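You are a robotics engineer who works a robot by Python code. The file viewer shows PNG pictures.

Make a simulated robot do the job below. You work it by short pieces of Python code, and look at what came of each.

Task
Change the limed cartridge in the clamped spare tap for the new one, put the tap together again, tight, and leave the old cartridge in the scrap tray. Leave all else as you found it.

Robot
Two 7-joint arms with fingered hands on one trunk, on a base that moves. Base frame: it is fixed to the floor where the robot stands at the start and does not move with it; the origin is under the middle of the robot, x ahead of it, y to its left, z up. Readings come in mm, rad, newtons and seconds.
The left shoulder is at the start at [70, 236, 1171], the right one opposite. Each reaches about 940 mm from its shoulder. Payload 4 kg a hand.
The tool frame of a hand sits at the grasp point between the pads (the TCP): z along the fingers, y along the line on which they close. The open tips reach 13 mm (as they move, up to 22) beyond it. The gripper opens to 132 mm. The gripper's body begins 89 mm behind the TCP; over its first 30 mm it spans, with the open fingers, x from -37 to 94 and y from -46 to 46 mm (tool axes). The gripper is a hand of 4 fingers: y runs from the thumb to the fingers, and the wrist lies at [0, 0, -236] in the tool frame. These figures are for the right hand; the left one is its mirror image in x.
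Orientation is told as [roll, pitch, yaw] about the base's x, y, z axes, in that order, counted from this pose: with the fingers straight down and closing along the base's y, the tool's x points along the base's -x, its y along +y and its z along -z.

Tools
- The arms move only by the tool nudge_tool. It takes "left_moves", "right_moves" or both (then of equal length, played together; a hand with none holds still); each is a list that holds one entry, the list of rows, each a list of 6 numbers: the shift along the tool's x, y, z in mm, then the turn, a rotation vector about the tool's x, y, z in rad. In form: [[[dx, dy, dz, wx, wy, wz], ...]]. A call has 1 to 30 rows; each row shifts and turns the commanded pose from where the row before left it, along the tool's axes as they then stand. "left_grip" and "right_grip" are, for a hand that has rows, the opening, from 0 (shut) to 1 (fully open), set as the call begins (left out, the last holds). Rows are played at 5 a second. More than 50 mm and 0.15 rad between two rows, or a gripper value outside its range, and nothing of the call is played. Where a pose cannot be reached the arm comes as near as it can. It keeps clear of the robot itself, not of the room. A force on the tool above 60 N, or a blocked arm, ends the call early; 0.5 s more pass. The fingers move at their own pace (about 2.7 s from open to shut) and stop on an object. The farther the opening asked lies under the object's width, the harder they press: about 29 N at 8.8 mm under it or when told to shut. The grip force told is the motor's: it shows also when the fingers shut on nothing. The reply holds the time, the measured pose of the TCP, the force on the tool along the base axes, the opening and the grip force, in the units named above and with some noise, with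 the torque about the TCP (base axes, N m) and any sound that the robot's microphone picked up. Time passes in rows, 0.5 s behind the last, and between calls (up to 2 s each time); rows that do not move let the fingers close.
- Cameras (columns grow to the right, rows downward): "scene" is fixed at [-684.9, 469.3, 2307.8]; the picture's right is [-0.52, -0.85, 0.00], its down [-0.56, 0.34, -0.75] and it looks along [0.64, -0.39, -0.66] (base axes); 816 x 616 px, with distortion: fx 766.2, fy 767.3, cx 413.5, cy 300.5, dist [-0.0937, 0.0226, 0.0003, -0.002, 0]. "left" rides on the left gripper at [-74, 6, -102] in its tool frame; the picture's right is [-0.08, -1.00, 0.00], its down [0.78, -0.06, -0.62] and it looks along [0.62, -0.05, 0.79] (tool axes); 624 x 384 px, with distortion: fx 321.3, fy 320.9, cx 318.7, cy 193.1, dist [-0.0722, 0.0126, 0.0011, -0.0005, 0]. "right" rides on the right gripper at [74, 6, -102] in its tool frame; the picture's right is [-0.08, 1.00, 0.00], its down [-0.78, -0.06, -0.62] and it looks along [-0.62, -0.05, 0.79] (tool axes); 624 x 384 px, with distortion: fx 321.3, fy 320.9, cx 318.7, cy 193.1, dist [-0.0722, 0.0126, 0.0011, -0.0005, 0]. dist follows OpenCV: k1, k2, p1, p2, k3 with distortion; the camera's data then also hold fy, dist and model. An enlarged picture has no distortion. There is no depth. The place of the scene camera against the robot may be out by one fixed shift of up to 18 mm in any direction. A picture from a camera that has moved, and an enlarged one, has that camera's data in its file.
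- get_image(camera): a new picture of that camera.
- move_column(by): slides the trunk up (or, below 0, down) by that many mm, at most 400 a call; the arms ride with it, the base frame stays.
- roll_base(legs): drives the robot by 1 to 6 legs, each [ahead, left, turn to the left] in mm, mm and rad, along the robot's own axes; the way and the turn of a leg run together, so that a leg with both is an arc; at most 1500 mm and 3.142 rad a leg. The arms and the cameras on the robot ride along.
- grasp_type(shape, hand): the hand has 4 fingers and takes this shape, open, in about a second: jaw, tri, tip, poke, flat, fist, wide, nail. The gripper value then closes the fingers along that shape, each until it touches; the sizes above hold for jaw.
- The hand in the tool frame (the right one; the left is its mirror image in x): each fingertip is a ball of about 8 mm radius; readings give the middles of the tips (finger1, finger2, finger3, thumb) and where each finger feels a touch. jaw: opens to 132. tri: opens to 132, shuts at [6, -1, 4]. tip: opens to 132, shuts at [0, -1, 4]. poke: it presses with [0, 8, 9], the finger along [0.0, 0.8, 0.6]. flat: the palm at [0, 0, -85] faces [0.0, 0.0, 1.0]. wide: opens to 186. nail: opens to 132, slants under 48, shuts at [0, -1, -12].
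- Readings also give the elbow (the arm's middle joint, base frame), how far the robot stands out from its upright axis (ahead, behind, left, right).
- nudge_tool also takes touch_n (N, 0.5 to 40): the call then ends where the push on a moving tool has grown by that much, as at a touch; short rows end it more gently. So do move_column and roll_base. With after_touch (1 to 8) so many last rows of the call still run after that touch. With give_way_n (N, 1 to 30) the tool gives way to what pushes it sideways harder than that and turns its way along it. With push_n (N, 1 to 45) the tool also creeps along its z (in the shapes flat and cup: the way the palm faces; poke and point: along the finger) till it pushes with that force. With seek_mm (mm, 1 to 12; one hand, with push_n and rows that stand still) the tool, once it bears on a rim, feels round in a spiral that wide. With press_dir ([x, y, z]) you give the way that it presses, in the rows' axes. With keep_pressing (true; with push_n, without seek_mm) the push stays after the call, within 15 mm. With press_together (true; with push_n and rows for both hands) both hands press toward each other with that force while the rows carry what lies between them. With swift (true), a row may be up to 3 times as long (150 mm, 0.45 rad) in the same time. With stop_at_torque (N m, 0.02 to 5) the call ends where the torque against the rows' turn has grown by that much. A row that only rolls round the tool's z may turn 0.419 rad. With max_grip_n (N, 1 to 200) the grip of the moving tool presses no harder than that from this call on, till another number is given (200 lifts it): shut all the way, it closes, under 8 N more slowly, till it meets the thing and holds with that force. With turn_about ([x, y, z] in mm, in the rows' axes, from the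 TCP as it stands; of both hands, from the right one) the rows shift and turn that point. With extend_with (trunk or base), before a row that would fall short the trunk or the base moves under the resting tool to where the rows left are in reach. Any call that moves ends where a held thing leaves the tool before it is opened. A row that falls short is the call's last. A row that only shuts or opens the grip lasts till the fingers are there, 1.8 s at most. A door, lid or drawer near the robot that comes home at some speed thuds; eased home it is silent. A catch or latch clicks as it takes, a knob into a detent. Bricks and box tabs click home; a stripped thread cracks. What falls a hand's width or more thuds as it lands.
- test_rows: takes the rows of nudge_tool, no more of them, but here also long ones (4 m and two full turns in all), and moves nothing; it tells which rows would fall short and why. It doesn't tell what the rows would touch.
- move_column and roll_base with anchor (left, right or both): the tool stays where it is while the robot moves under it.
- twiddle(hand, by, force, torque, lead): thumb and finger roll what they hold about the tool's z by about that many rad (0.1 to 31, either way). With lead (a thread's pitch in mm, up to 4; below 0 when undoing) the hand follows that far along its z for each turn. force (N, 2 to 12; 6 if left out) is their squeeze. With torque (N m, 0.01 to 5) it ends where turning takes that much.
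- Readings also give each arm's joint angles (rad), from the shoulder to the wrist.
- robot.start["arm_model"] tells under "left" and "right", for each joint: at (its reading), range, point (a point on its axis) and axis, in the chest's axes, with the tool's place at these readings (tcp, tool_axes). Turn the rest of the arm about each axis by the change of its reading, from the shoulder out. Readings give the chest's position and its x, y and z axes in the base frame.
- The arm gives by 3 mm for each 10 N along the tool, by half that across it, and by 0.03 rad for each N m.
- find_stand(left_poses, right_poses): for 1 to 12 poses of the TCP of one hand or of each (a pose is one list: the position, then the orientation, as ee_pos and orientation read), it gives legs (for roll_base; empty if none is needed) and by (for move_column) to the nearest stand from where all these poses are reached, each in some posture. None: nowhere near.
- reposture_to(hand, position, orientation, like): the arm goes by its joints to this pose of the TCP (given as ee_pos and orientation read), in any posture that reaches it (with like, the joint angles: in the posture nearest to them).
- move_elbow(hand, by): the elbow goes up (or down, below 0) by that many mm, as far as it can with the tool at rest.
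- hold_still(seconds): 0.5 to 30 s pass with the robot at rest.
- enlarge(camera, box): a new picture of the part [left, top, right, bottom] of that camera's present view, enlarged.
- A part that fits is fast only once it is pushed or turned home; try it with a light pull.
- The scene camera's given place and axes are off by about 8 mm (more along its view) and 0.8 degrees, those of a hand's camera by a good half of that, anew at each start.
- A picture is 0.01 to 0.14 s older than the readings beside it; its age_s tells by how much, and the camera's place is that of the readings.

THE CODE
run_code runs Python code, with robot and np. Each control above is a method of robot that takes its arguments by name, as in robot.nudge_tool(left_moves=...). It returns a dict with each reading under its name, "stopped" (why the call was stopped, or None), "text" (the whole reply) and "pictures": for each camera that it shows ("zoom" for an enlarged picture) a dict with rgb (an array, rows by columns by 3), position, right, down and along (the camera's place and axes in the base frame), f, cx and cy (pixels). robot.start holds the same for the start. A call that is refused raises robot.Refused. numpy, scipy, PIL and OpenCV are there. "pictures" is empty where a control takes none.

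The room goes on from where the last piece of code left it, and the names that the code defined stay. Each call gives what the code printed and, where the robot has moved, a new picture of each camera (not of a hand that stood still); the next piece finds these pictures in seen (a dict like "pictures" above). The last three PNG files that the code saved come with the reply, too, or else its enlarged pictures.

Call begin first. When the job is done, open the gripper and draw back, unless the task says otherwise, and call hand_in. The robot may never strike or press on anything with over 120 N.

Request:
begin()

```text
The code runs in /workdir/runs/start0.
t: 0.0
left_ee_pos: [416.5, 251.0, 1098.6]
left_orientation: [-0.001, -0.001, 0.0]
left_force: [0.5, -0.5, 0.3]
left_ft_torque: [0.04, -0.04, 0.06]
left_width: 131.6
left_grasp_force: 0.0
left_shape: jaw
left_fingertips: [[-22.4, 75.4, 5.5], [0.0, 73.6, 5.1], [23.4, 73.2, 4.9], [-0.3, -76.3, 4.0]]
left_joint angles: [-0.195, 2.557, 0.567, 2.147, -1.028, 0.855, -1.911]
left_elbow: [153.9, 412.3, 1457.0]
right_ee_pos: [450.2, -181.8, 1130.3]
right_orientation: [0.002, 0.002, 0.001]
right_force: [-0.2, 0.4, -0.4]
right_ft_torque: [-0.04, 0.0, 0.02]
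right_width: 131.9
right_grasp_force: 0.1
right_shape: jaw
right_fingertips: [[23.6, 73.7, 5.2], [0.0, 73.9, 5.6], [-23.3, 74.0, 5.0], [0.1, -75.7, 4.1]]
right_joint angles: [2.571, 0.574, -2.033, 1.908, -1.461, 0.806, 1.182]
right_elbow: [248.3, -399.5, 1420.1]
trunk travel left (down, up): [-650.0, 290.0]
robot x, y, heading: [-1.9, -4.9, 0.002]
stands out: [516.0, 288.0, 494.0, 477.0]
chest position: [3.2, 1.4, 1170.4]
chest axes: [[1.0, 0.0, -0.0027], [0.0, 1.0, -0.0002], [0.0027, 0.0002, 1.0]]
at 0 s; pictures: scene, right, left
```

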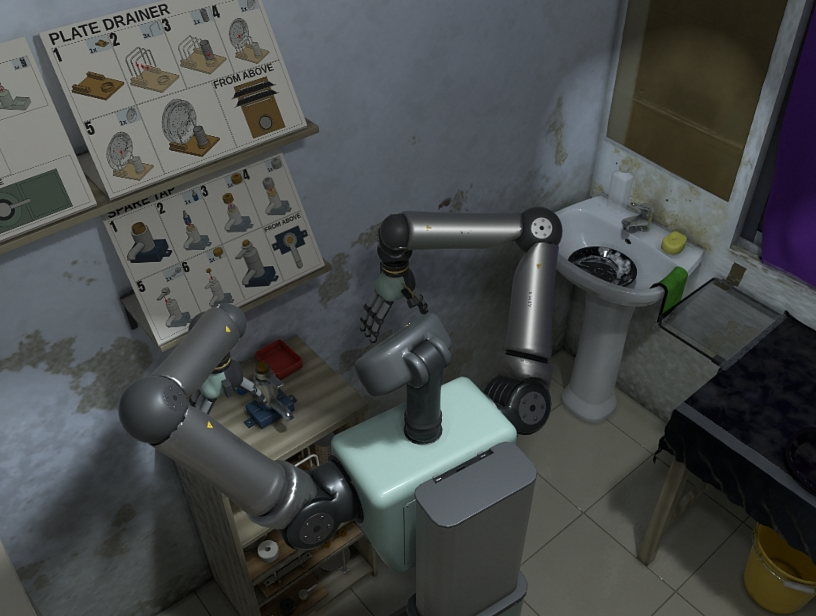

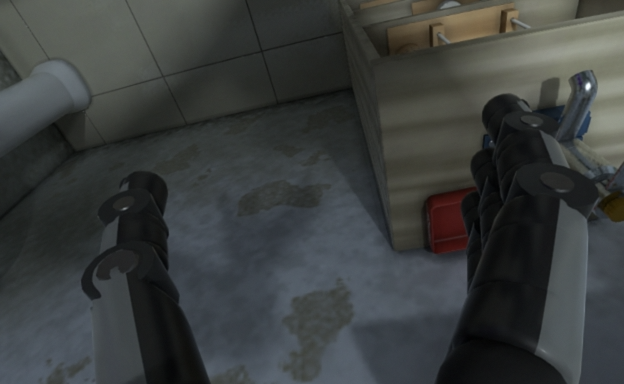

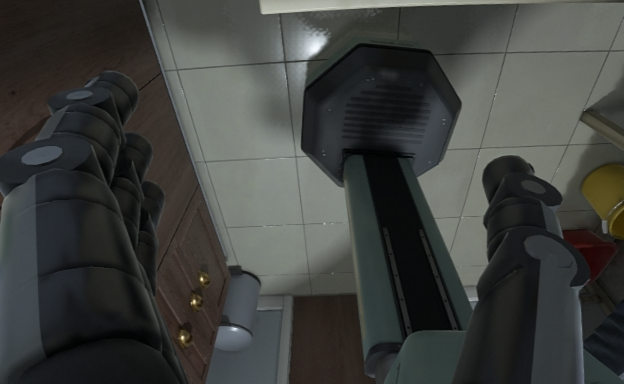

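```python
r=robot.enlarge(camera="scene", box=[90,150,340,350])
from PIL import Image
Image.fromarray(r['pictures']['zoom']['rgb']).save('a.png')
r=robot.enlarge(camera="scene", box=[190,320,350,450])
Image.fromarray(r['pictures']['zoom']['rgb']).save('b.png')
print(r['text'])
print(robot.start.keys())
print(robot.start['arm_model'])
print({k:{kk:vv for kk,vv in v.items() if kk!='rgb'} for k,v in robot.start['pictures'].items()})
```

```text
4.66 times; it has an f, cx and cy of its own
dict_keys(['stopped', 'text', 't', 'left_ee_pos', 'left_orientation', 'left_force', 'left_ft_torque', 'left_width', 'left_grasp_force', 'left_shape', 'left_fingertips', 'left_joint angles', 'left_elbow', 'right_ee_pos', 'right_orientation', 'right_force', 'right_ft_torque', 'right_width', 'right_grasp_force', 'right_shape', 'right_fingertips', 'right_joint angles', 'right_elbow', 'trunk travel left (down, up)', 'robot x, y, heading', 'stands out', 'chest position', 'chest axes', 'pictures', 'arm_model'])
{'left': {'at': [-0.19513, 2.55691, 0.5681, 2.14623, -1.02782, 0.85521, -1.91044], 'range': [[-1.15192, 2.96706], [-0.40143, 2.56563], [-2.56563, 2.56563], [0.03491, 2.51327], [-1.46608, 1.46608], [-2.00713, 2.00713], [-3.00197, 3.00197]], 'point': [[66.9, 162.0, 0.5], [66.9, 235.3, 0.5], [83.5, 292.8, 85.8], [150.0, 412.8, 288.9], [352.8, 230.1, 218.5], [408.9, 249.9, 167.3], [409.1, 249.9, 112.3]], 'axis': [[0.0, -1.0, -0.0002], [0.9815, 0.0, -0.1913], [-0.1595, -0.5518, -0.8186], [0.4391, 0.703, -0.5594], [-0.615, -0.2188, -0.7576], [-0.3339, 0.9426, -0.0011], [-0.0045, -0.0004, 1.0]], 'slides': [False, False, False, False, False, False, False], 'tcp': [410.0, 250.0, -69.1], 'tool_axes': [[-1.0, -0.0008, -0.0045], [-0.0008, 1.0, 0.0004], [0.0045, 0.0004, -1.0]]}, 'right': {'at': [2.57139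, 0.57352, -2.03261, 1.90834, -1.46067, 0.80652, 1.18141], 'range': [[-1.15192, 2.96706], [-0.40143, 2.56563], [-2.56563, 2.56563], [0.03491, 2.51327], [-1.46608, 1.46608], [-2.00713, 2.00713], [-3.00197, 3.00197]], 'point': [[66.9, -162.5, 0.4], [66.9, -235.8, 0.4], [113.9, -292.3, 74.2], [243.7, -400.7, 251.8], [390.1, -159.8, 253.8], [442.8, -181.3, 199.7], [443.0, -181.3, 144.7]], 'axis': [[0.0, -1.0, -0.0002], [0.8432, 0.0001, -0.5375], [0.4516, -0.5427, 0.7082], [-0.625, 0.3741, 0.6852], [0.637, -0.263, 0.7246], [0.3799, 0.925, 0.0018], [0.0044, 0.0001, -1.0]], 'slides': [False, False, False, False, False, False, False], 'tcp': [443.8, -181.3, -36.7], 'tool_axes': [[-1.0, 0.0003, -0.0044], [0.0003, 1.0, 0.0001], [0.0044, 0.0001, -1.0]]}}
{'scene': {'position': array([-684.9,  469.3, 2307.8]), 'right': array([-0.5228, -0.8525,  0.    ]), 'down': array([-0.5617,  0.3445, -0.7522]), 'along': array([ 0.6412, -0.3932, -0.6589]), 'f': 766.2, 'cx': 413.5, 'cy': 300.5, 'fy': 767.3, 'dist': array([-0.0937,  0.0226,  0.0003, -0.002 ,  0.    ]), 'model': 'radial', 'age_s': 0.09}, 'right': {'position': array([ 376.6, -173.9, 1233.1]), 'right': array([7.600e-02, 9.971e-01, 5.000e-04]), 'down': array([ 0.7851, -0.0602,  0.6165]), 'along': array([ 0.6147, -0.0465, -0.7873]), 'f': 321.3, 'cx': 318.7, 'cy': 193.1, 'fy': 320.9, 'dist': array([-0.0722,  0.0126,  0.0011, -0.0005,  0.    ]), 'model': 'radial', 'age_s': 0.029}, 'left': {'position': array([ 489.6,  255.8, 1200.6]), 'right': array([ 0.078 , -0.9969, -0.0014]), 'down': array([-0.7837, -0.0623,  0.618 ]), 'along': array([-0.6162, -0.0472, -0.7861]), 'f': 321.3, 'cx': 318.7, 'cy': 193.1, 'fy': 320.9, 'dist': array([-0.0722,  0.0126,  0.0011, -0.0005,  0.    ]), 'model': 'radial', 'age_s': 0.044}}
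at 0 s; pictures: a.png, b.png
```

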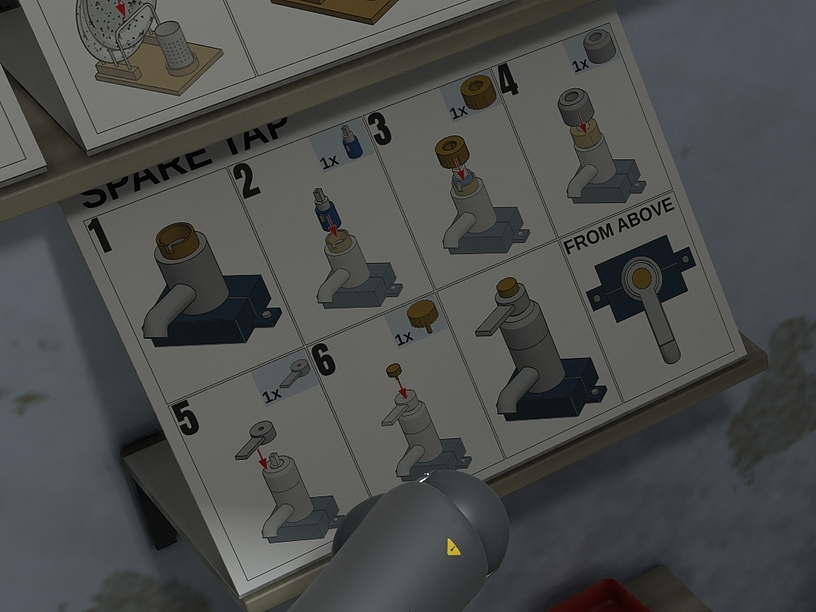

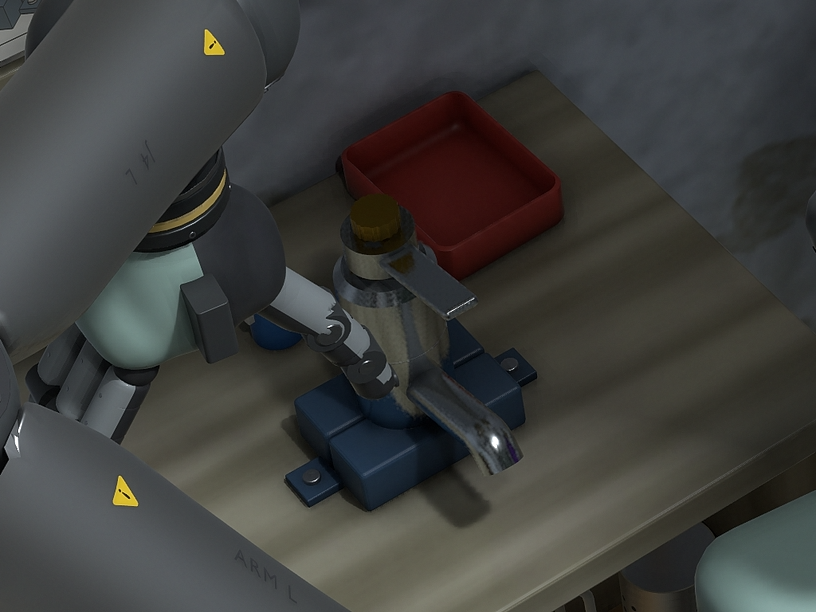

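```python
def zoom(cam, box, name, gain=1.0):
    r=robot.enlarge(camera=cam, box=box)
    p=r['pictures']['zoom']
    im=p['rgb']
    if gain!=1.0:
        im=(255*(im/255.)**(1/gain)).astype(np.uint8)
    Image.fromarray(im).save(name)
    return p
zoom('scene',[115,185,225,270],'a.png',1.6)
zoom('scene',[205,155,315,240],'b.png',1.6)
zoom('scene',[205,205,325,305],'c.png',1.6)
```

```text
at 0 s; pictures: a.png, b.png, c.png
```

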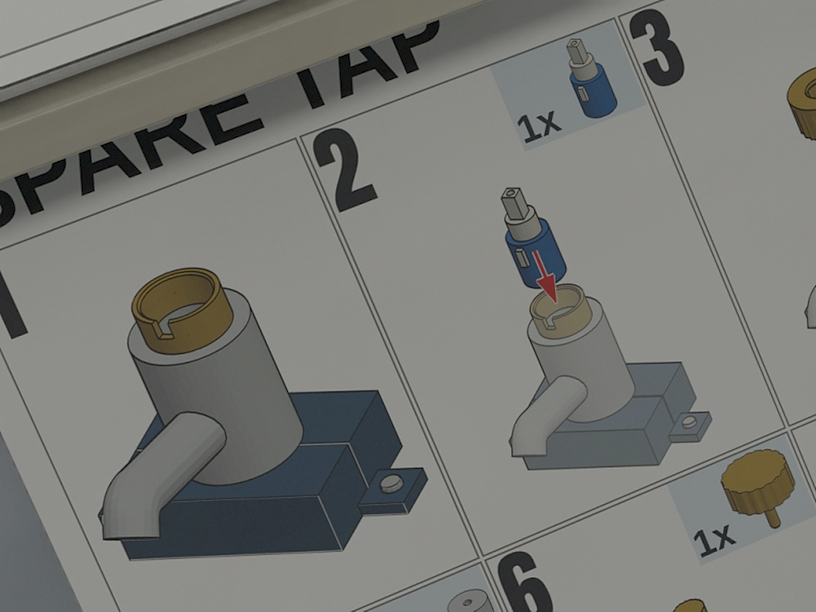

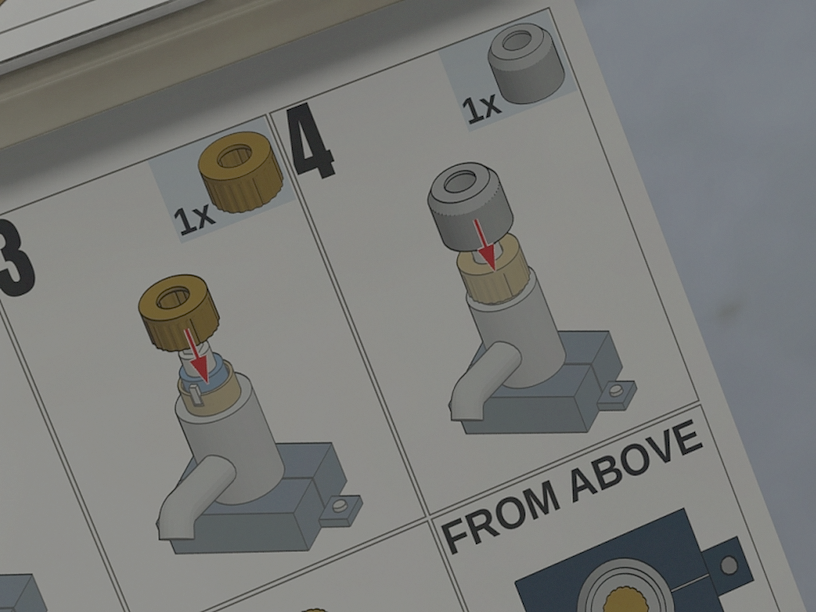

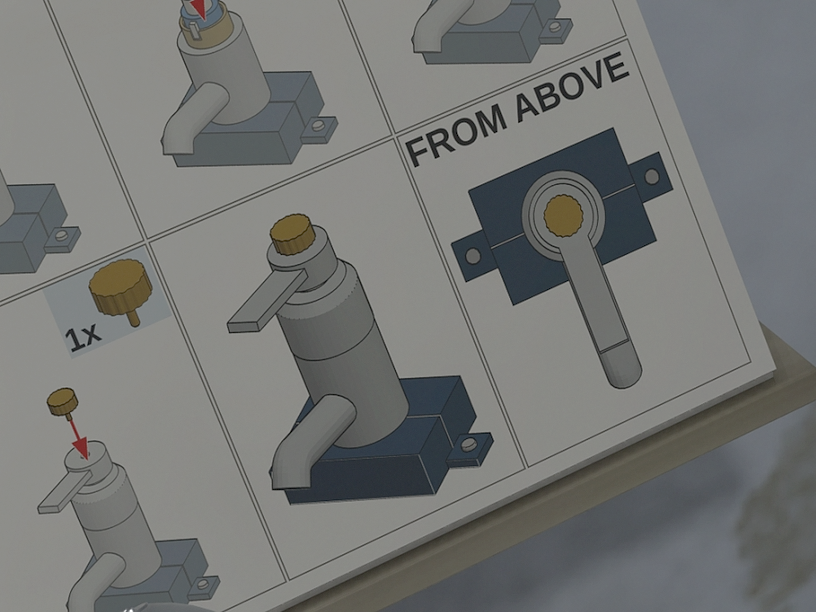

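```python
import cv2, json
from scipy.spatial.transform import Rotation as Rot
np.set_printoptions(precision=3, suppress=True, linewidth=160)
R0=np.diag([-1.,1,-1])
def ori2R(o): return Rot.from_euler('xyz',o).as_matrix()@R0
def R2ori(R): return Rot.from_matrix(R@R0).as_euler('xyz')
def camK(p):
    return np.array([[p['f'],0,p['cx']],[0,p.get('fy',p['f']),p['cy']],[0,0,1.]]), np.array(p.get('dist',np.zeros(5)) if p.get('dist',None) is not None else np.zeros(5),float)
def camR(p): return np.array([p['right'],p['down'],p['along']],float).T
def ray(p,uv):
    K,d=camK(p)
    n=cv2.undistortPoints(np.array([[uv]],float),K,d)[0,0]
    v=camR(p)@np.array([n[0],n[1],1.]); return np.array(p['position'],float), v/np.linalg.norm(v)
def proj(p,X):
    K,d=camK(p); X=np.atleast_2d(np.array(X,float))
    Xc=(X-np.array(p['position']))@camR(p)
    uv,_=cv2.projectPoints(Xc,np.zeros(3),np.zeros(3),K,d); return uv[:,0].squeeze()
def tri(*obs):
    A=np.zeros((3,3));b=np.zeros(3);rs=[]
    for p,uv in obs:
        o,v=ray(p,uv);M=np.eye(3)-np.outer(v,v);A+=M;b+=M@o;rs.append((o,M))
    X=np.linalg.solve(A,b); return X,[round(float(np.linalg.norm(M@(X-o))),2) for o,M in rs]
def onz(p,uv,z):
    o,v=ray(p,uv); return o+v*(z-o[2])/v[2]
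zs=zoom('scene',[190,320,350,450],'a.png',1.5)
zr=zoom('right',[400,30,624,270],'b.png',1.5)
print({k:v for k,v in zr.items() if k!='rgb'}, zr['rgb'].shape)
```

```text
{'position': array([ 376.6, -173.9, 1233.1]), 'right': array([0.076, 0.997, 0.001]), 'down': array([ 0.785, -0.06 ,  0.617]), 'along': array([ 0.615, -0.046, -0.787]), 'f': 473.3, 'cx': 110.5, 'cy': 261.3, 'age_s': 0.029} (382, 624, 3)
at 0 s; pictures: a.png, b.png
```

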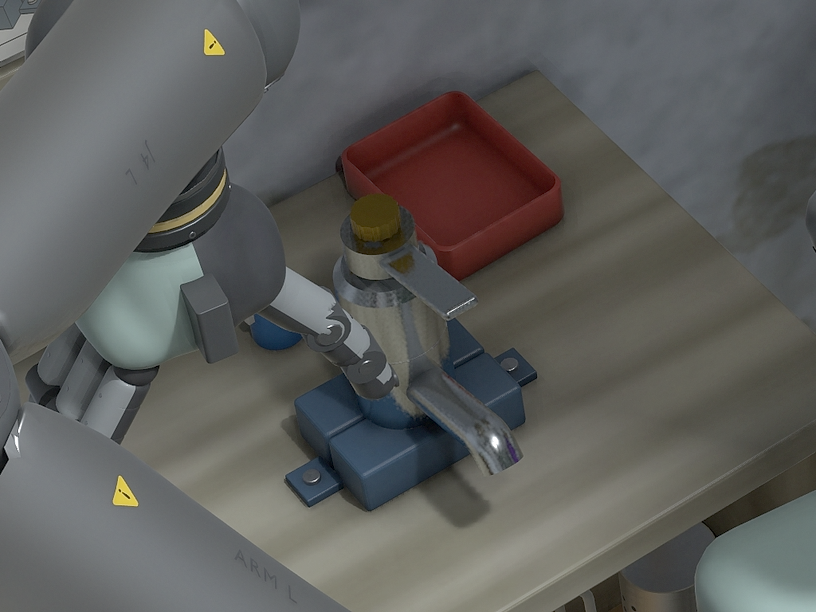

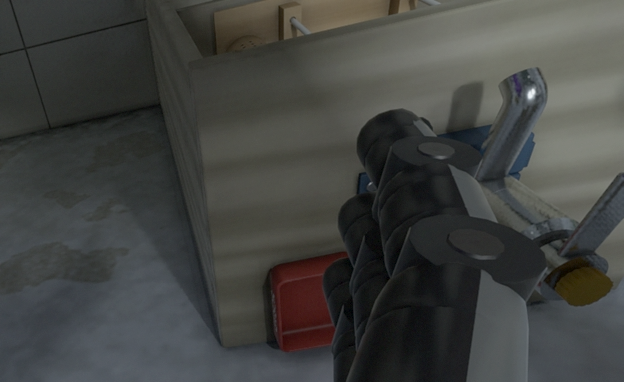

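```python
print('screw',tri((zs,(375,210)),(zr,(586,287))))
print('corner',tri((zs,(533,70)),(zr,(222,346))))
print('spout',tri((zs,(505,463)),(zr,(520,76))))
print('tray corner',tri((zs,(458,93)),(zr,(284,350))))
print(onz(zr,(190,63),850))
for h in ['left','right']:
  print(robot.start[h+'_ee_pos'])
```

```text
screw (array([591.272, 113.343, 999.366]), [9.29, 9.29])
corner (array([828.828, -66.019, 819.902]), [13.14, 13.14])
spout (array([493.54 , 100.975, 888.636]), [8.31, 8.31])
tray corner (array([793.537,  -5.901, 860.863]), [13.61, 13.61])
[ 485.988 -120.327  850.   ]
[416.5, 251.0, 1098.6]
[450.2, -181.8, 1130.3]
at 0 s; pictures: none, as the robot has not moved
```

```python
S=dict(robot.start)
def upd(r):
    for k,v in r.items():
        if k not in('pictures',): S[k]=v
    return r
def pose(h): return np.array(S[h+'_ee_pos'],float), ori2R(S[h+'_orientation'])
def brief(r,hs=('left','right')):
    print('t',r.get('t'),'stopped:',r.get('stopped'))
    for h in hs:
        if h+'_ee_pos' in r:
            print(' ',h,np.array(r[h+'_ee_pos']),np.array(r[h+'_orientation']),'F',r[h+'_force'],'T',r[h+'_ft_torque'],'w',r[h+'_width'],'g',r[h+'_grasp_force'])
    known=set(robot.start.keys())
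    for k,v in r.items():
        if k not in known: print('  ',k,':',v)
def mkrows(p0,Ra,p1,Rb,step=40,astep=0.12,n=None):
    rv=Rot.from_matrix(Ra.T@Rb).as_rotvec(); d=np.array(p1,float)-p0
    if n is None: n=max(1,int(np.ceil(max(np.linalg.norm(d)/step,np.linalg.norm(rv)/astep))))
    rows=[];Rc=Ra.copy();dR=Rot.from_rotvec(rv/n).as_matrix()
    for i in range(n):
        rows.append([float(x) for x in np.r_[Rc.T@(d/n),rv/n]]);Rc=Rc@dR
    return rows
def nudge(h,rows,grip=None,**kw):
    a={h+'_moves':[rows]}
    if grip is not None: a[h+'_grip']=float(grip)
    return upd(robot.nudge_tool(**a,**kw))
def goto(h,pos=None,ori=None,R=None,step=40,astep=0.12,grip=None,test=True,quiet=False,**kw):
    p0,Ra=pose(h)
    Rb=R if R is not None else (ori2R(ori) if ori is not None else Ra)
    rows=mkrows(p0,Ra,p0 if pos is None else pos,Rb,step,astep)
    for i in range(0,len(rows),30):
        r=nudge(h,rows[i:i+30],grip,**kw)
        if r['stopped']: break
    if not quiet: brief(r,(h,))
    return r
def test(h,pos,ori=None,R=None):
    p0,Ra=pose(h)
    Rb=R if R is not None else (ori2R(ori) if ori is not None else Ra)
    r=robot.test_rows(**{h+'_moves':[mkrows(p0,Ra,pos,Rb)[:30]]}); print(r['text']); return r
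test('left',[540,330,1100],[0,0,np.pi/2])
```

```text
every row is in reach
left fingertips at the last pose, as now bent (base frame): [[464.0, 352.0, 1096.0], [464.0, 329.0, 1096.0], [464.0, 306.0, 1096.0], [614.0, 329.0, 1097.0]]
at 0 s; pictures: scene
```

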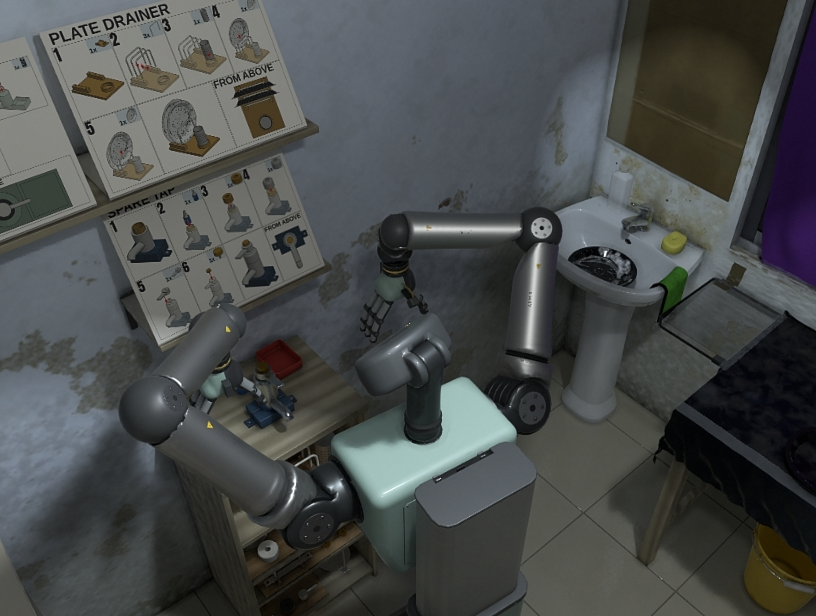

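```python
sc=robot.start['pictures']['scene']
def onx(p,uv,x):
    o,v=ray(p,uv); return o+v*(x-o[0])/v[0]
for xw in (830,860):
    a=onx(sc,(121,298),xw);print('rear-left of the low ledge',a)
    print(' front',onz(sc,(165,344),a[2]),onz(sc,(330,265),a[2]))
    print(' top of sheet',onx(sc,(284,153),xw))
    b=onx(sc,(76,160),xw);print('upper ledge rear?',b, onz(sc,(318,126),b[2]))
```

```text
rear-left of the low ledge [ 830.     352.332 1130.918]
 front [ 622.99   310.378 1130.918] [ 680.869 -126.982 1130.918]
 top of sheet [ 830.     -99.798 1380.185]
upper ledge rear? [ 830.     353.298 1506.949] [ 689.095 -131.579 1506.949]
rear-left of the low ledge [ 860.     350.016 1107.612]
 front [ 648.891  307.231 1107.612] [ 707.916 -138.79  1107.612]
 top of sheet [ 860.    -111.068 1361.816]
upper ledge rear? [ 860.     351.001 1491.089] [ 716.304 -143.478 1491.089]
at 0 s; pictures: none, as the robot has not moved
```

```python
r=goto('left',[440,340,1080],[0,0,np.pi*0.72])
r=goto('right',[440,40,1130],[0,0,0])
```

```text
t 4.3 stopped: None
  left [ 439.7  340.  1080.9] [ 0.003 -0.001  2.265] F [-0.3, -0.6, 0.4] T [-0.03, -0.02, -0.01] w 131.6 g 0.1
   left joints allow a turn about the tool's z of : [2.967, -2.967]
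t 6.8 stopped: None
  right [ 440.3   40.  1131.4] [0.002 0.002 0.001] F [-0.4, -0.4, 0.4] T [0.03, -0.02, 0.0] w 131.9 g 0.0
   right joints allow a turn about the tool's z of : [1.396, -5.236]
at 7 s; pictures: scene, right, left
```

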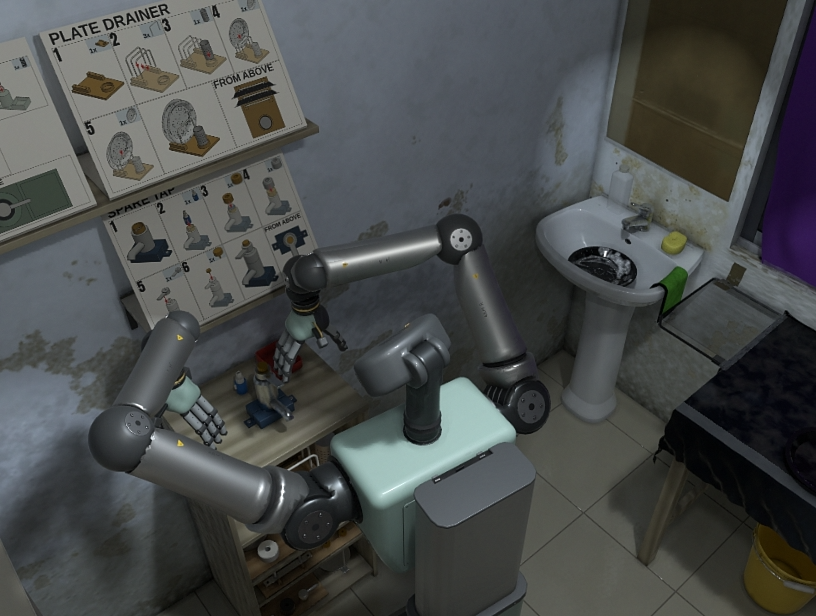

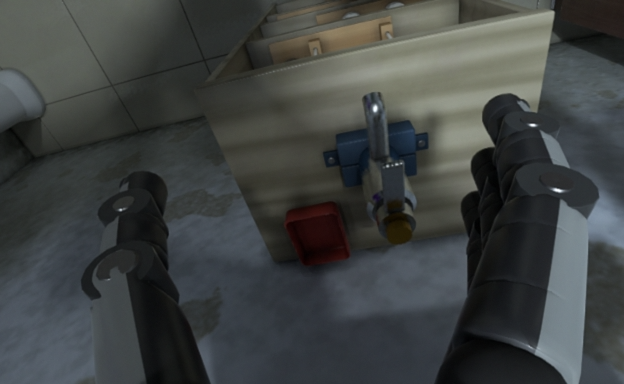

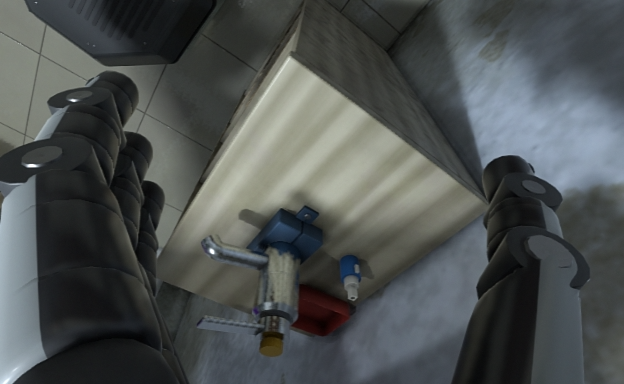

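```python
zr=zoom('right',[270,80,490,260],'a.png',1.4)
zl=zoom('left',[170,190,400,370],'b.png',1.4)
zs=zoom('scene',[190,320,350,450],'c.png',1.5)
```

```text
at 7 s; pictures: a.png, b.png, c.png
```

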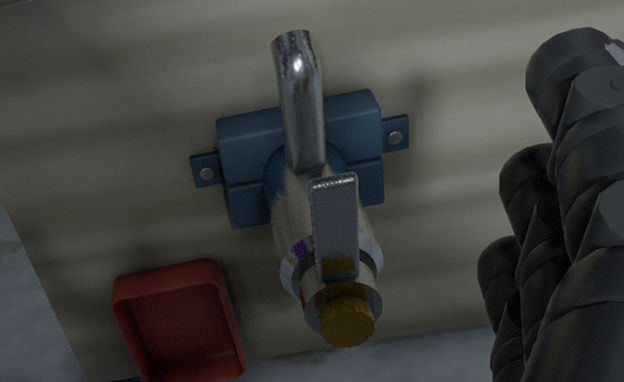

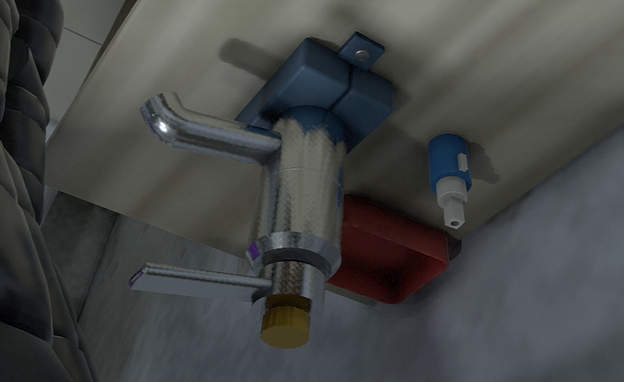

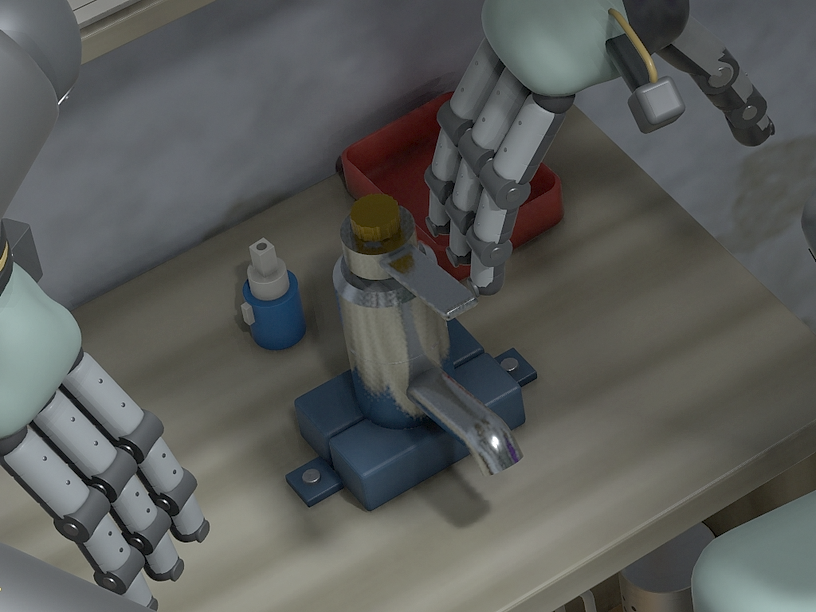

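```python
print('screw top',tri((zr,(347,328)),(zl,(285,337))), tri((zr,(347,328)),(zl,(285,337)),(zs,(375,210))))
print('left bolt',tri((zr,(395,137)),(zl,(361,55))), tri((zs,(311,477)),(zl,(361,55))))
print('right bolt',tri((zr,(206,174)),(zs,(510,365))))
print('lever tip',tri((zr,(333,181)),(zl,(136,278))))
print('new cart top',tri((zs,(262,246)),(zl,(455,223))))
pr=seen['right'];pl=seen['left']
print('front-left corner',tri((pr,(553,12)),(pl,(292,54))))
print('front-right corner',tri((pr,(195,88)),(pl,(157,282))))
print('back-left',onz(pl,(487,203),830), 'back-right', onz(pr,(274,263),830))
```

```text
screw top (array([ 594.028,  106.374, 1016.346]), [0.34, 0.34]) (array([ 587.109,  110.577, 1012.217]), [8.71, 7.93, 16.05])
left bolt (array([586.189, 167.897, 853.568]), [1.96, 1.96]) (array([574.84 , 174.271, 848.607]), [11.36, 11.36])
right bolt (array([652.502,  39.529, 771.045]), [7.34, 7.34])
lever tip (array([ 511.705,   95.117, 1013.28 ]), [1.43, 1.43])
new cart top (array([670.001, 157.592, 926.999]), [11.02, 11.02])
front-left corner (array([432.808, 309.857, 832.522]), [3.64, 3.64])
front-right corner (array([ 495.055, -113.585,  857.189]), [6.13, 6.13])
back-left [766.243 353.691 830.   ] back-right [846.379 -78.217 830.   ]
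at 7 s; pictures: none, as the robot has not moved
```

```python
r=goto('right',[430,-120,1130],[0,-0.6,0.3])
Rl=Rot.from_euler('z',-0.4).as_matrix()@Rot.from_euler('y',-0.6).as_matrix()@ori2R([0,0,np.pi])
test('left',[430,330,1110],R=Rl)
r=goto('left',[430,330,1110],R=Rl)
```

```text
t 8.5 stopped: None
  right [ 429.8 -119.5 1130.4] [-0.003 -0.609  0.297] F [0.2, -0.5, -0.2] T [0.01, 0.0, 0.02] w 131.9 g 0.0
   right joints allow a turn about the tool's z of : [1.396, -4.363]
every row is in reach
left fingertips at the last pose, as now bent (base frame): [[385.0, 268.0, 1093.0], [402.0, 260.0, 1106.0], [419.0, 253.0, 1119.0], [460.0, 399.0, 1107.0]]
t 11.1 stopped: None
  left [ 426.5  329.1 1109.9] [-0.001  0.603  2.737] F [-0.5, 0.2, 0.0] T [-0.01, -0.03, 0.01] w 131.6 g 0.0
   left joints allow a turn about the tool's z of : [3.491, -2.269]
at 11 s; pictures: scene, right, left
```

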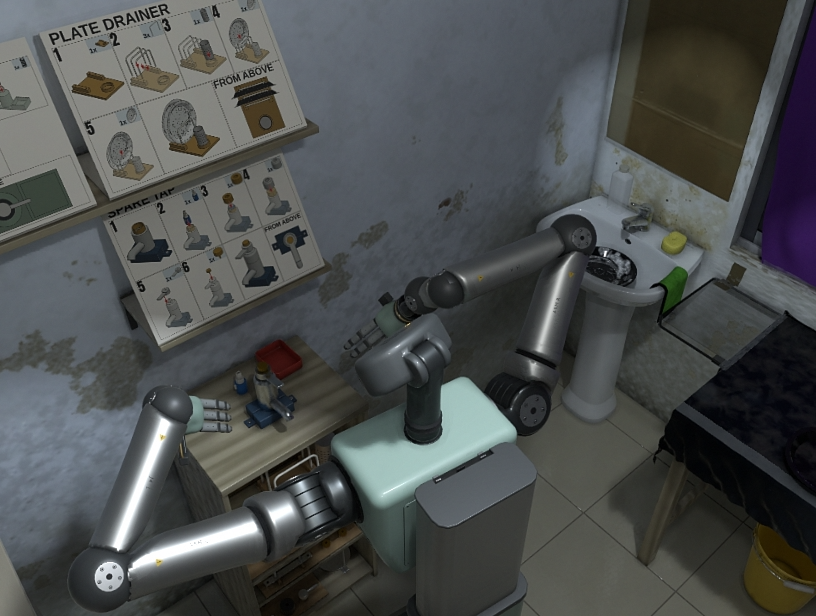

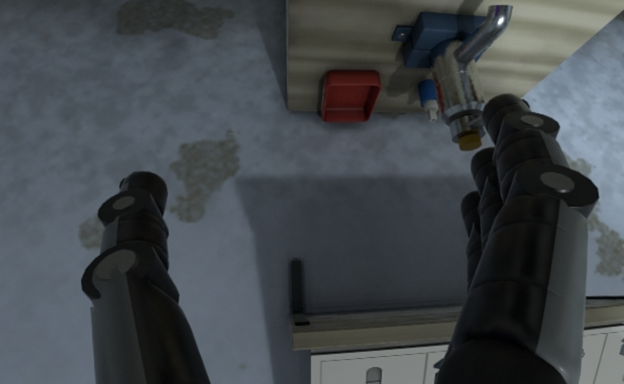

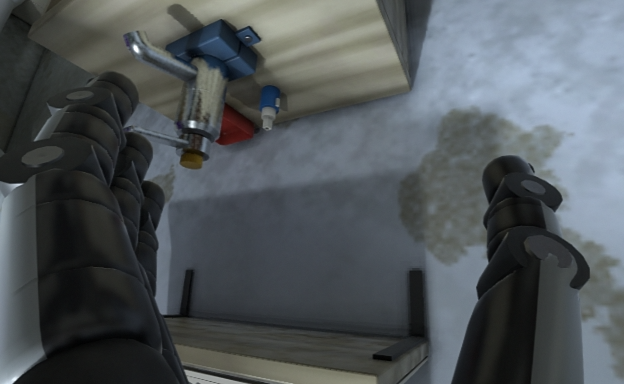

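```python
pr=seen['right'];pl=seen['left'];ps=seen['scene']
print('ledge right front top',tri((pr,(293,349)),(ps,(330,266))))
print('ledge left front bottom',tri((pl,(377,377)),(ps,(163,350))))
print('bracket right low end',tri((pr,(296,260)),(pl,(190,270))))
print('cart top',tri((pr,(434,119)),(pl,(268,129))))
print('screw top',tri((pr,(470,146)),(pl,(191,165))))
print('back-left',onz(pl,(412,90),848), 'back-right', onz(pr,(288,110),848))
for z in (1250,1270,1290): print(onz(pr,(292,333),z),onz(pl,(377,377),z))
```

```text
ledge right front top (array([ 592.795,  -96.792, 1209.506]), [10.11, 10.11])
ledge left front bottom (array([ 531.967,  331.498, 1199.772]), [2.75, 2.75])
bracket right low end (array([ 813.204,  -64.73 , 1120.917]), [0.23, 0.23])
cart top (array([700.98 , 141.134, 915.052]), [1.52, 1.52])
screw top (array([ 594.919,  104.554, 1014.86 ]), [2.22, 2.22])
back-left [752.404 354.649 848.   ] back-right [824.825 -72.964 848.   ]
[1026.218  -40.563 1250.   ] [ 758.885  295.861 1250.   ]
[1207.65   -13.088 1270.   ] [ 849.301  280.551 1270.   ]
[1389.081   14.386 1290.   ] [ 939.717  265.242 1290.   ]
at 11 s; pictures: none, as the robot has not moved
```

```python
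pr1=seen['right'];pl1=seen['left']
zr1=zoom('right',[240,260,400,384],'a.png',1.5)
zl1=zoom('left',[300,260,460,384],'b.png',1.5)
r=goto('right',[430,-10,1070],[0,-0.85,0.0])
Rl=Rot.from_euler('z',-0.1).as_matrix()@Rot.from_euler('y',-0.85).as_matrix()@ori2R([0,0,np.pi])
test('left',[430,270,1070],R=Rl)
r=goto('left',[430,270,1070],R=Rl)
```

```text
t 12.3 stopped: None
  right [ 427.6  -83.8 1112.9] [-0.009 -0.683  0.206] F [0.6, 0.0, -0.1] T [-0.01, 0.01, -0.01] w 131.9 g 0.0
   right hand out of reach, approached as far as the arm can : row 2 (row 2: joint 4, 5 at its end (1 is at the shoulder); short by 20.0 mm and 0.07 rad)
   right joints allow a turn about the tool's z of : [1.222, -4.712]
left hand would fall short: row 2, 3, 4 (row 2: joint 4 at its end (1 is at the shoulder); short by 17.0 mm and 0.087 rad; the last pose is in reach with the trunk moved by -150.0 mm; with extend_with the robot looks for a place from which the rows are in reach)
left fingertips at the last pose, as now bent (base frame): [[412.0, 197.0, 1049.0], [428.0, 196.0, 1067.0], [443.0, 194.0, 1084.0], [442.0, 345.0, 1067.0]]
t 13.1 stopped: None
  left [ 429.1  314.7 1098.7] [-0.012  0.667  2.808] F [-0.1, 0.3, -0.2] T [0.0, -0.02, -0.01] w 131.6 g 0.0
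   left hand out of reach, approached as far as the arm can : row 2 (row 2: joint 4 at its end (1 is at the shoulder); short by 18.0 mm and 0.087 rad)
   left joints allow a turn about the tool's z of : [3.665, -2.094]
at 13 s; pictures: scene, right, left, a.png, b.png
```

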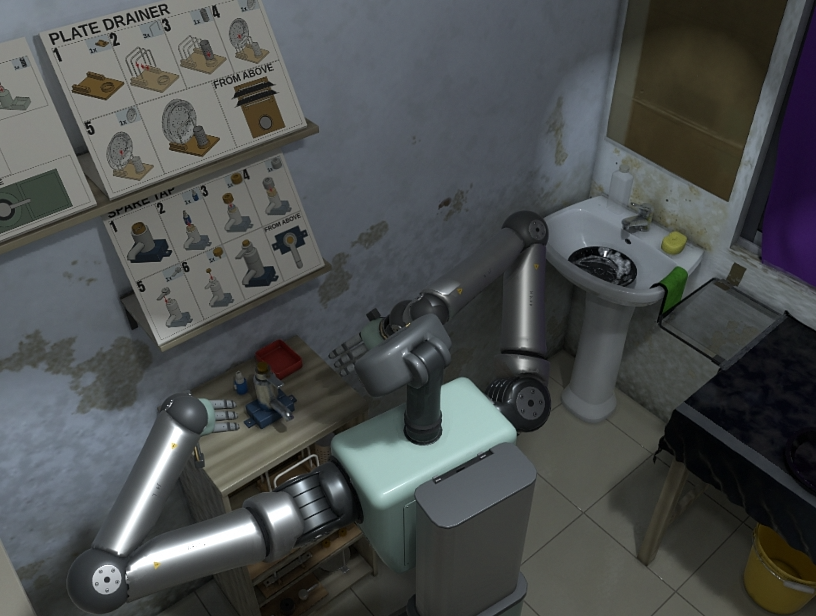

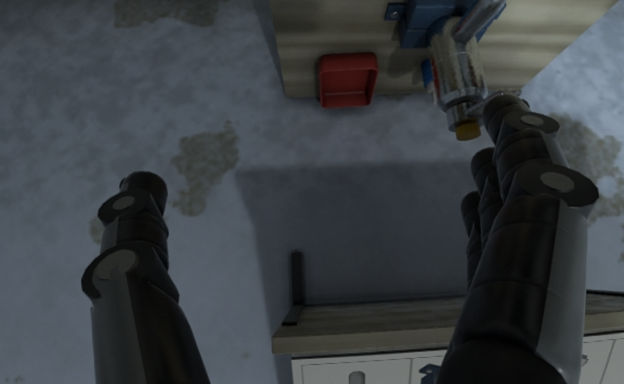

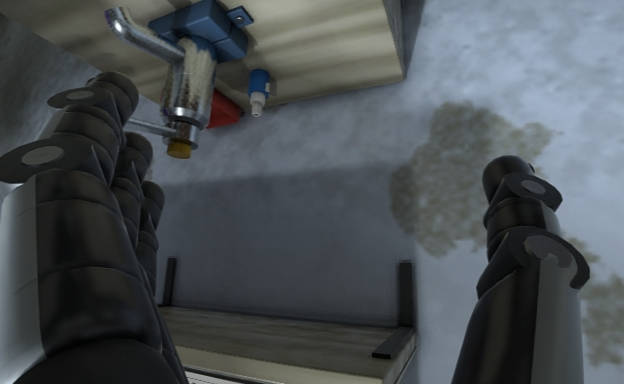

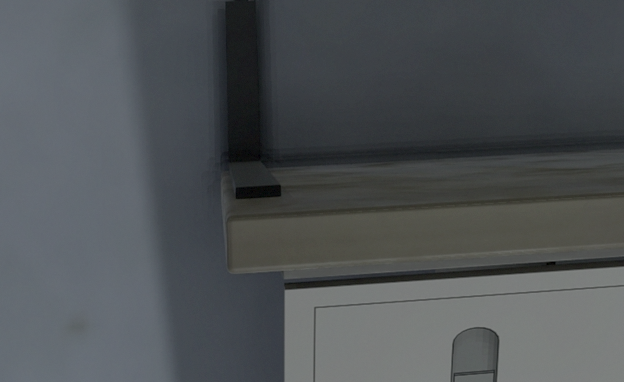

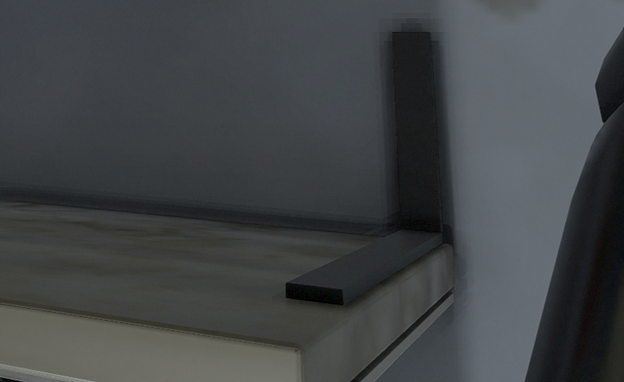

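```python
pr=seen['right'];pl=seen['left']
zr2=zoom('right',[220,260,380,384],'a.png',1.5)
zl2=zoom('left',[300,260,460,384],'b.png',1.5)
print(pr['position'],pr1['position'],pl['position'],pl1['position'])
print(tri((zr1,(229,216)),(pr,(272,338))), tri((zr1,(229,272)),(pr,(272,353))))
print(tri((zl1,(302,349)),(pl,(384,379))))
# wall plane
a=np.array([824.8,-73]);b=np.array([752.4,354.6]);d=(b-a)/np.linalg.norm(b-a);nw=np.array([d[1],-d[0],0])
def onpl(p,uv,X0,n):
    o,v=ray(p,uv);return o+v*((np.array(X0)-o)@n)/(v@n)
W0=np.array([813,-65,1121.])
q=onpl(zl1,(443,243),W0,nw);print('ledge rear left bottom',q, onz(zl1,(302,349),q[2]))
q=onpl(zr1,(222,166),W0,nw);print('ledge rear right bottom',q, onz(zr1,(229,216),q[2]))
```

```text
[ 308.1 -101.2 1145.2] [ 314.1 -148.4 1171.5] [ 313.7  347.6 1135.1] [ 316.3  370.8 1152.1]
(array([ 605.136, -103.454, 1203.291]), [0.99, 0.99]) (array([ 611.197, -103.242, 1217.869]), [0.02, 0.02])
(array([ 547.075,  331.897, 1202.541]), [0.42, 0.42])
ledge rear left bottom [ 741.753  355.793 1200.662] [ 540.034  333.337 1200.662]
ledge rear right bottom [ 814.72   -75.158 1201.584] [ 597.191 -105.184 1201.584]
at 13 s; pictures: a.png, b.png
```

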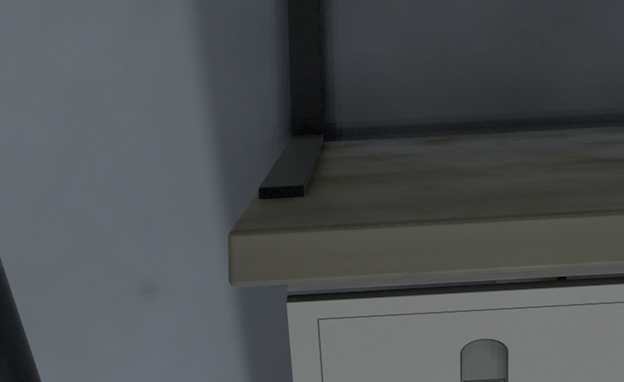

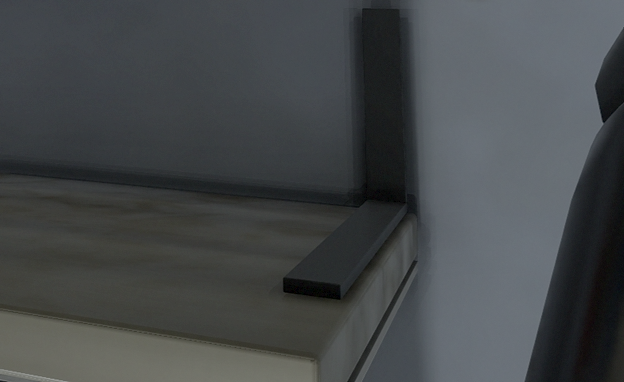

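```python
r=goto('right',[450,-170,1120],[0,-0.2,0.5])
r=goto('left',[420,320,1100],[0,0,2.6])
r=goto('left',[420,300,1100],[0,0,0.14])
r=upd(robot.grasp_type(shape='tip',hand='left'));print(r['text'])
test('left',[530,100,1050],[0,-0.7,0.14])
```

```text
t 14.4 stopped: None
  right [ 451.4 -169.3 1117.5] [ 0.007 -0.2    0.497] F [0.0, -0.3, -0.3] T [0.0, 0.01, 0.0] w 131.9 g 0.0
   right joints allow a turn about the tool's z of : [2.094, -4.014]
t 16.8 stopped: None
  left [ 421.5  320.5 1101.7] [0.001 0.004 2.6  ] F [-0.2, 0.2, 0.4] T [-0.04, 0.01, -0.01] w 131.7 g 0.0
   left joints allow a turn about the tool's z of : [3.316, -2.618]
t 21.4 stopped: None
  left [ 418.6  299.1 1099.1] [0.007 0.001 0.136] F [-0.8, 0.4, 0.9] T [0.01, -0.01, -0.01] w 131.7 g 0.1
   left joints allow a turn about the tool's z of : [1.047, -4.887]
t: 22.3
left_ee_pos: [418.5, 298.9, 1099.2]
left_orientation: [0.007, 0.001, 0.136]
left_force: [0.4, -0.3, 0.3]
left_ft_torque: [0.03, -0.02, -0.02]
left_width: 131.7
left_grasp_force: 0.0
left_shape: tip
left_fingertips: [[-23.6, 101.7, -12.6], [0.0, 73.6, 5.1], [22.8, 102.1, -12.1], [-0.3, -76.3, 4.0]]
left_joint angles: [-0.197, 2.457, 0.538, 2.101, -1.194, 0.817, -1.97]
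left_elbow: [151.9, 443.5, 1438.3]
right_ee_pos: [450.3, -170.0, 1117.7]
right_orientation: [0.004, -0.205, 0.496]
right_force: [-0.2, 0.6, 0.3]
right_ft_torque: [0.04, 0.0, -0.04]
right_width: 131.9
right_grasp_force: 0.0
right_shape: jaw
right_fingertips: [[23.6, 73.7, 5.2], [0.0, 73.9, 5.6], [-23.3, 74.0, 5.0], [0.1, -75.7, 4.1]]
right_joint angles: [2.573, 0.731, -1.962, 2.114, -1.309, 0.625, 0.888]
right_elbow: [231.2, -447.3, 1397.4]
trunk travel left (down, up): [-650.0, 290.0]
robot x, y, heading: [-1.9, -4.9, 0.002]
stands out: [519.0, 288.0, 525.0, 522.0]
chest position: [2.6, -0.3, 1170.7]
chest axes: [[1.0, 0.0, -0.0026], [0.0, 1.0, -0.0002], [0.0026, 0.0002, 1.0]]
left hand would fall short: row 5, 6 (row 5: joint 2, 5 at its end (1 is at the shoulder); short by 11.0 mm and 0.035 rad; another posture of the arm reaches the last pose; with extend_with the robot looks for a place from which the rows are in reach)
left fingertips at the last pose, as now bent (base frame): [[526.0, 203.0, 1075.0], [523.0, 174.0, 1047.0], [491.0, 198.0, 1045.0], [543.0, 25.0, 1048.0]]
at 22 s; pictures: scene, right, left
```

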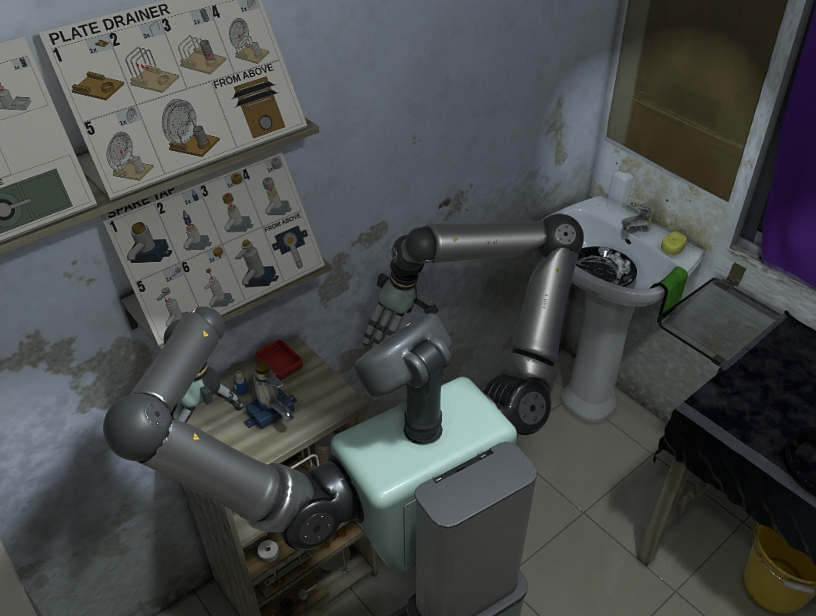

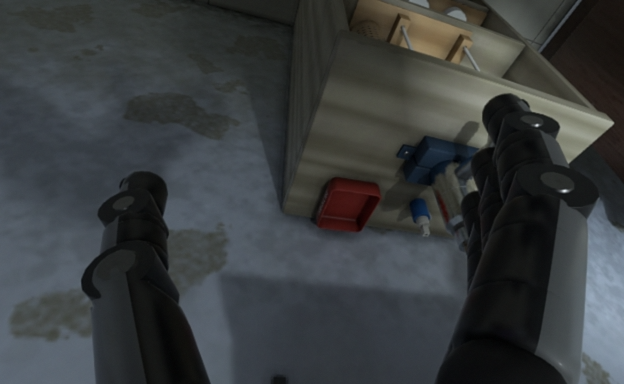

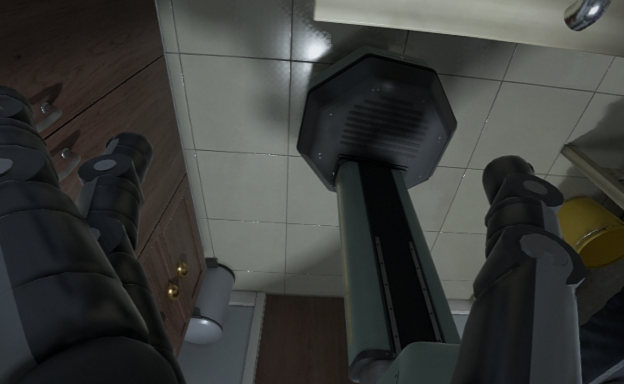

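```python
from scipy.optimize import least_squares
AM=robot.start['arm_model']
def fk(h,q,chest=None,cax=None):
    m=AM[h];R=np.eye(3);t=np.zeros(3);pts=[]
    for i in range(7):
        p=np.array(m['point'][i]);a=np.array(m['axis'][i]);a=a/np.linalg.norm(a)
        pts.append(R@p+t)
        Ri=Rot.from_rotvec(a*(q[i]-m['at'][i])).as_matrix()
        t=R@(p-Ri@p)+t;R=R@Ri
    P=R@np.array(m['tcp'])+t;Rt=R@np.array(m['tool_axes']).T
    C=np.array(S['chest position']) if chest is None else np.array(chest,float)
    A=np.array(S['chest axes']).T if cax is None else cax
    return A@P+C,A@Rt,np.array(pts)@A.T+C
P,R_,pts=fk('left',S['left_joint angles']);print(P,R2ori(R_),S['left_ee_pos']);print(pts)
def ik(h,P,R,q0,chest=None,cax=None,wc=0.02):
    rg=np.array(AM[h]['range']);mid=rg.mean(1);hw=(rg[:,1]-rg[:,0])/2
    def f(q):
        p,r,_=fk(h,q,chest,cax)
        return np.r_[(p-P)/10,Rot.from_matrix(r.T@R).as_rotvec()*20,wc*((q-mid)/hw)**3,0.01*(q-q0)]
    s=least_squares(f,np.clip(q0,rg[:,0]+1e-3,rg[:,1]-1e-3),bounds=(rg[:,0],rg[:,1]))
    return s.x,np.linalg.norm(s.fun[:6]),np.minimum(s.x-rg[:,0],rg[:,1]-s.x).min()
rng=np.random.default_rng(0)
rg=np.array(AM['left']['range'])
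for ch in ([2.6,0,1170],[2.6,0,1050],[2.6,0,1300],[-100,0,1170],[-100,0,1050]):
    print('chest',ch)
    sols=[]
    for k in range(12):
        q,e,m=ik('left',np.array([594,106,1000.]),ori2R([0,-0.7,0.14]),rng.uniform(rg[:,0],rg[:,1]),ch,np.eye(3),wc=0.2)
        if e<0.05 and not any(np.abs(q-s).max()<0.3 for s in sols):
            sols.append(q);print('  ',q,round(m,2),fk('left',q,ch,np.eye(3))[2][3])
```

```text
[ 415.803  298.085 1101.165] [ 0.005 -0.001  0.135] [418.5, 298.9, 1099.2]
[[  69.501  161.7   1170.994]
 [  69.501  235.    1170.979]
 [  85.275  300.897 1250.142]
 [ 150.522  442.111 1439.545]
 [ 366.389  267.421 1391.084]
 [ 415.687  296.853 1337.565]
 [ 415.663  297.107 1282.565]]
chest [2.6, 0, 1170]
   [ 2.257  0.325 -2.121  2.051 -1.165 -0.24  -1.348] 0.3 [ 340.549  320.588 1372.645]
chest [2.6, 0, 1050]
   [ 2.495  0.35  -2.068  1.967 -1.196  0.047 -1.465] 0.27 [ 282.924  328.253 1310.145]
chest [2.6, 0, 1300]
   [ 0.594  0.412 -0.956  2.031  0.633 -1.743  2.05 ] 0.26 [ 269.221  350.794 1039.04 ]
   [ 1.911  0.309 -2.141  1.983 -1.164 -0.563 -1.355] 0.3 [ 394.411  315.533 1398.462]
chest [-100, 0, 1170]
   [ 2.073  0.319 -2.045  1.651 -1.14  -0.243 -1.696] 0.33 [ 270.151  317.516 1321.767]
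   [ 0.836  0.148 -0.649  1.736  0.501 -1.847  1.821] 0.16 [241.056 267.924 957.511]
chest [-100, 0, 1050]
   [ 2.318  0.277 -2.077  1.568 -1.166  0.029 -1.746] 0.3 [ 227.246  303.83  1272.149]
at 22 s; pictures: none, as the robot has not moved
```

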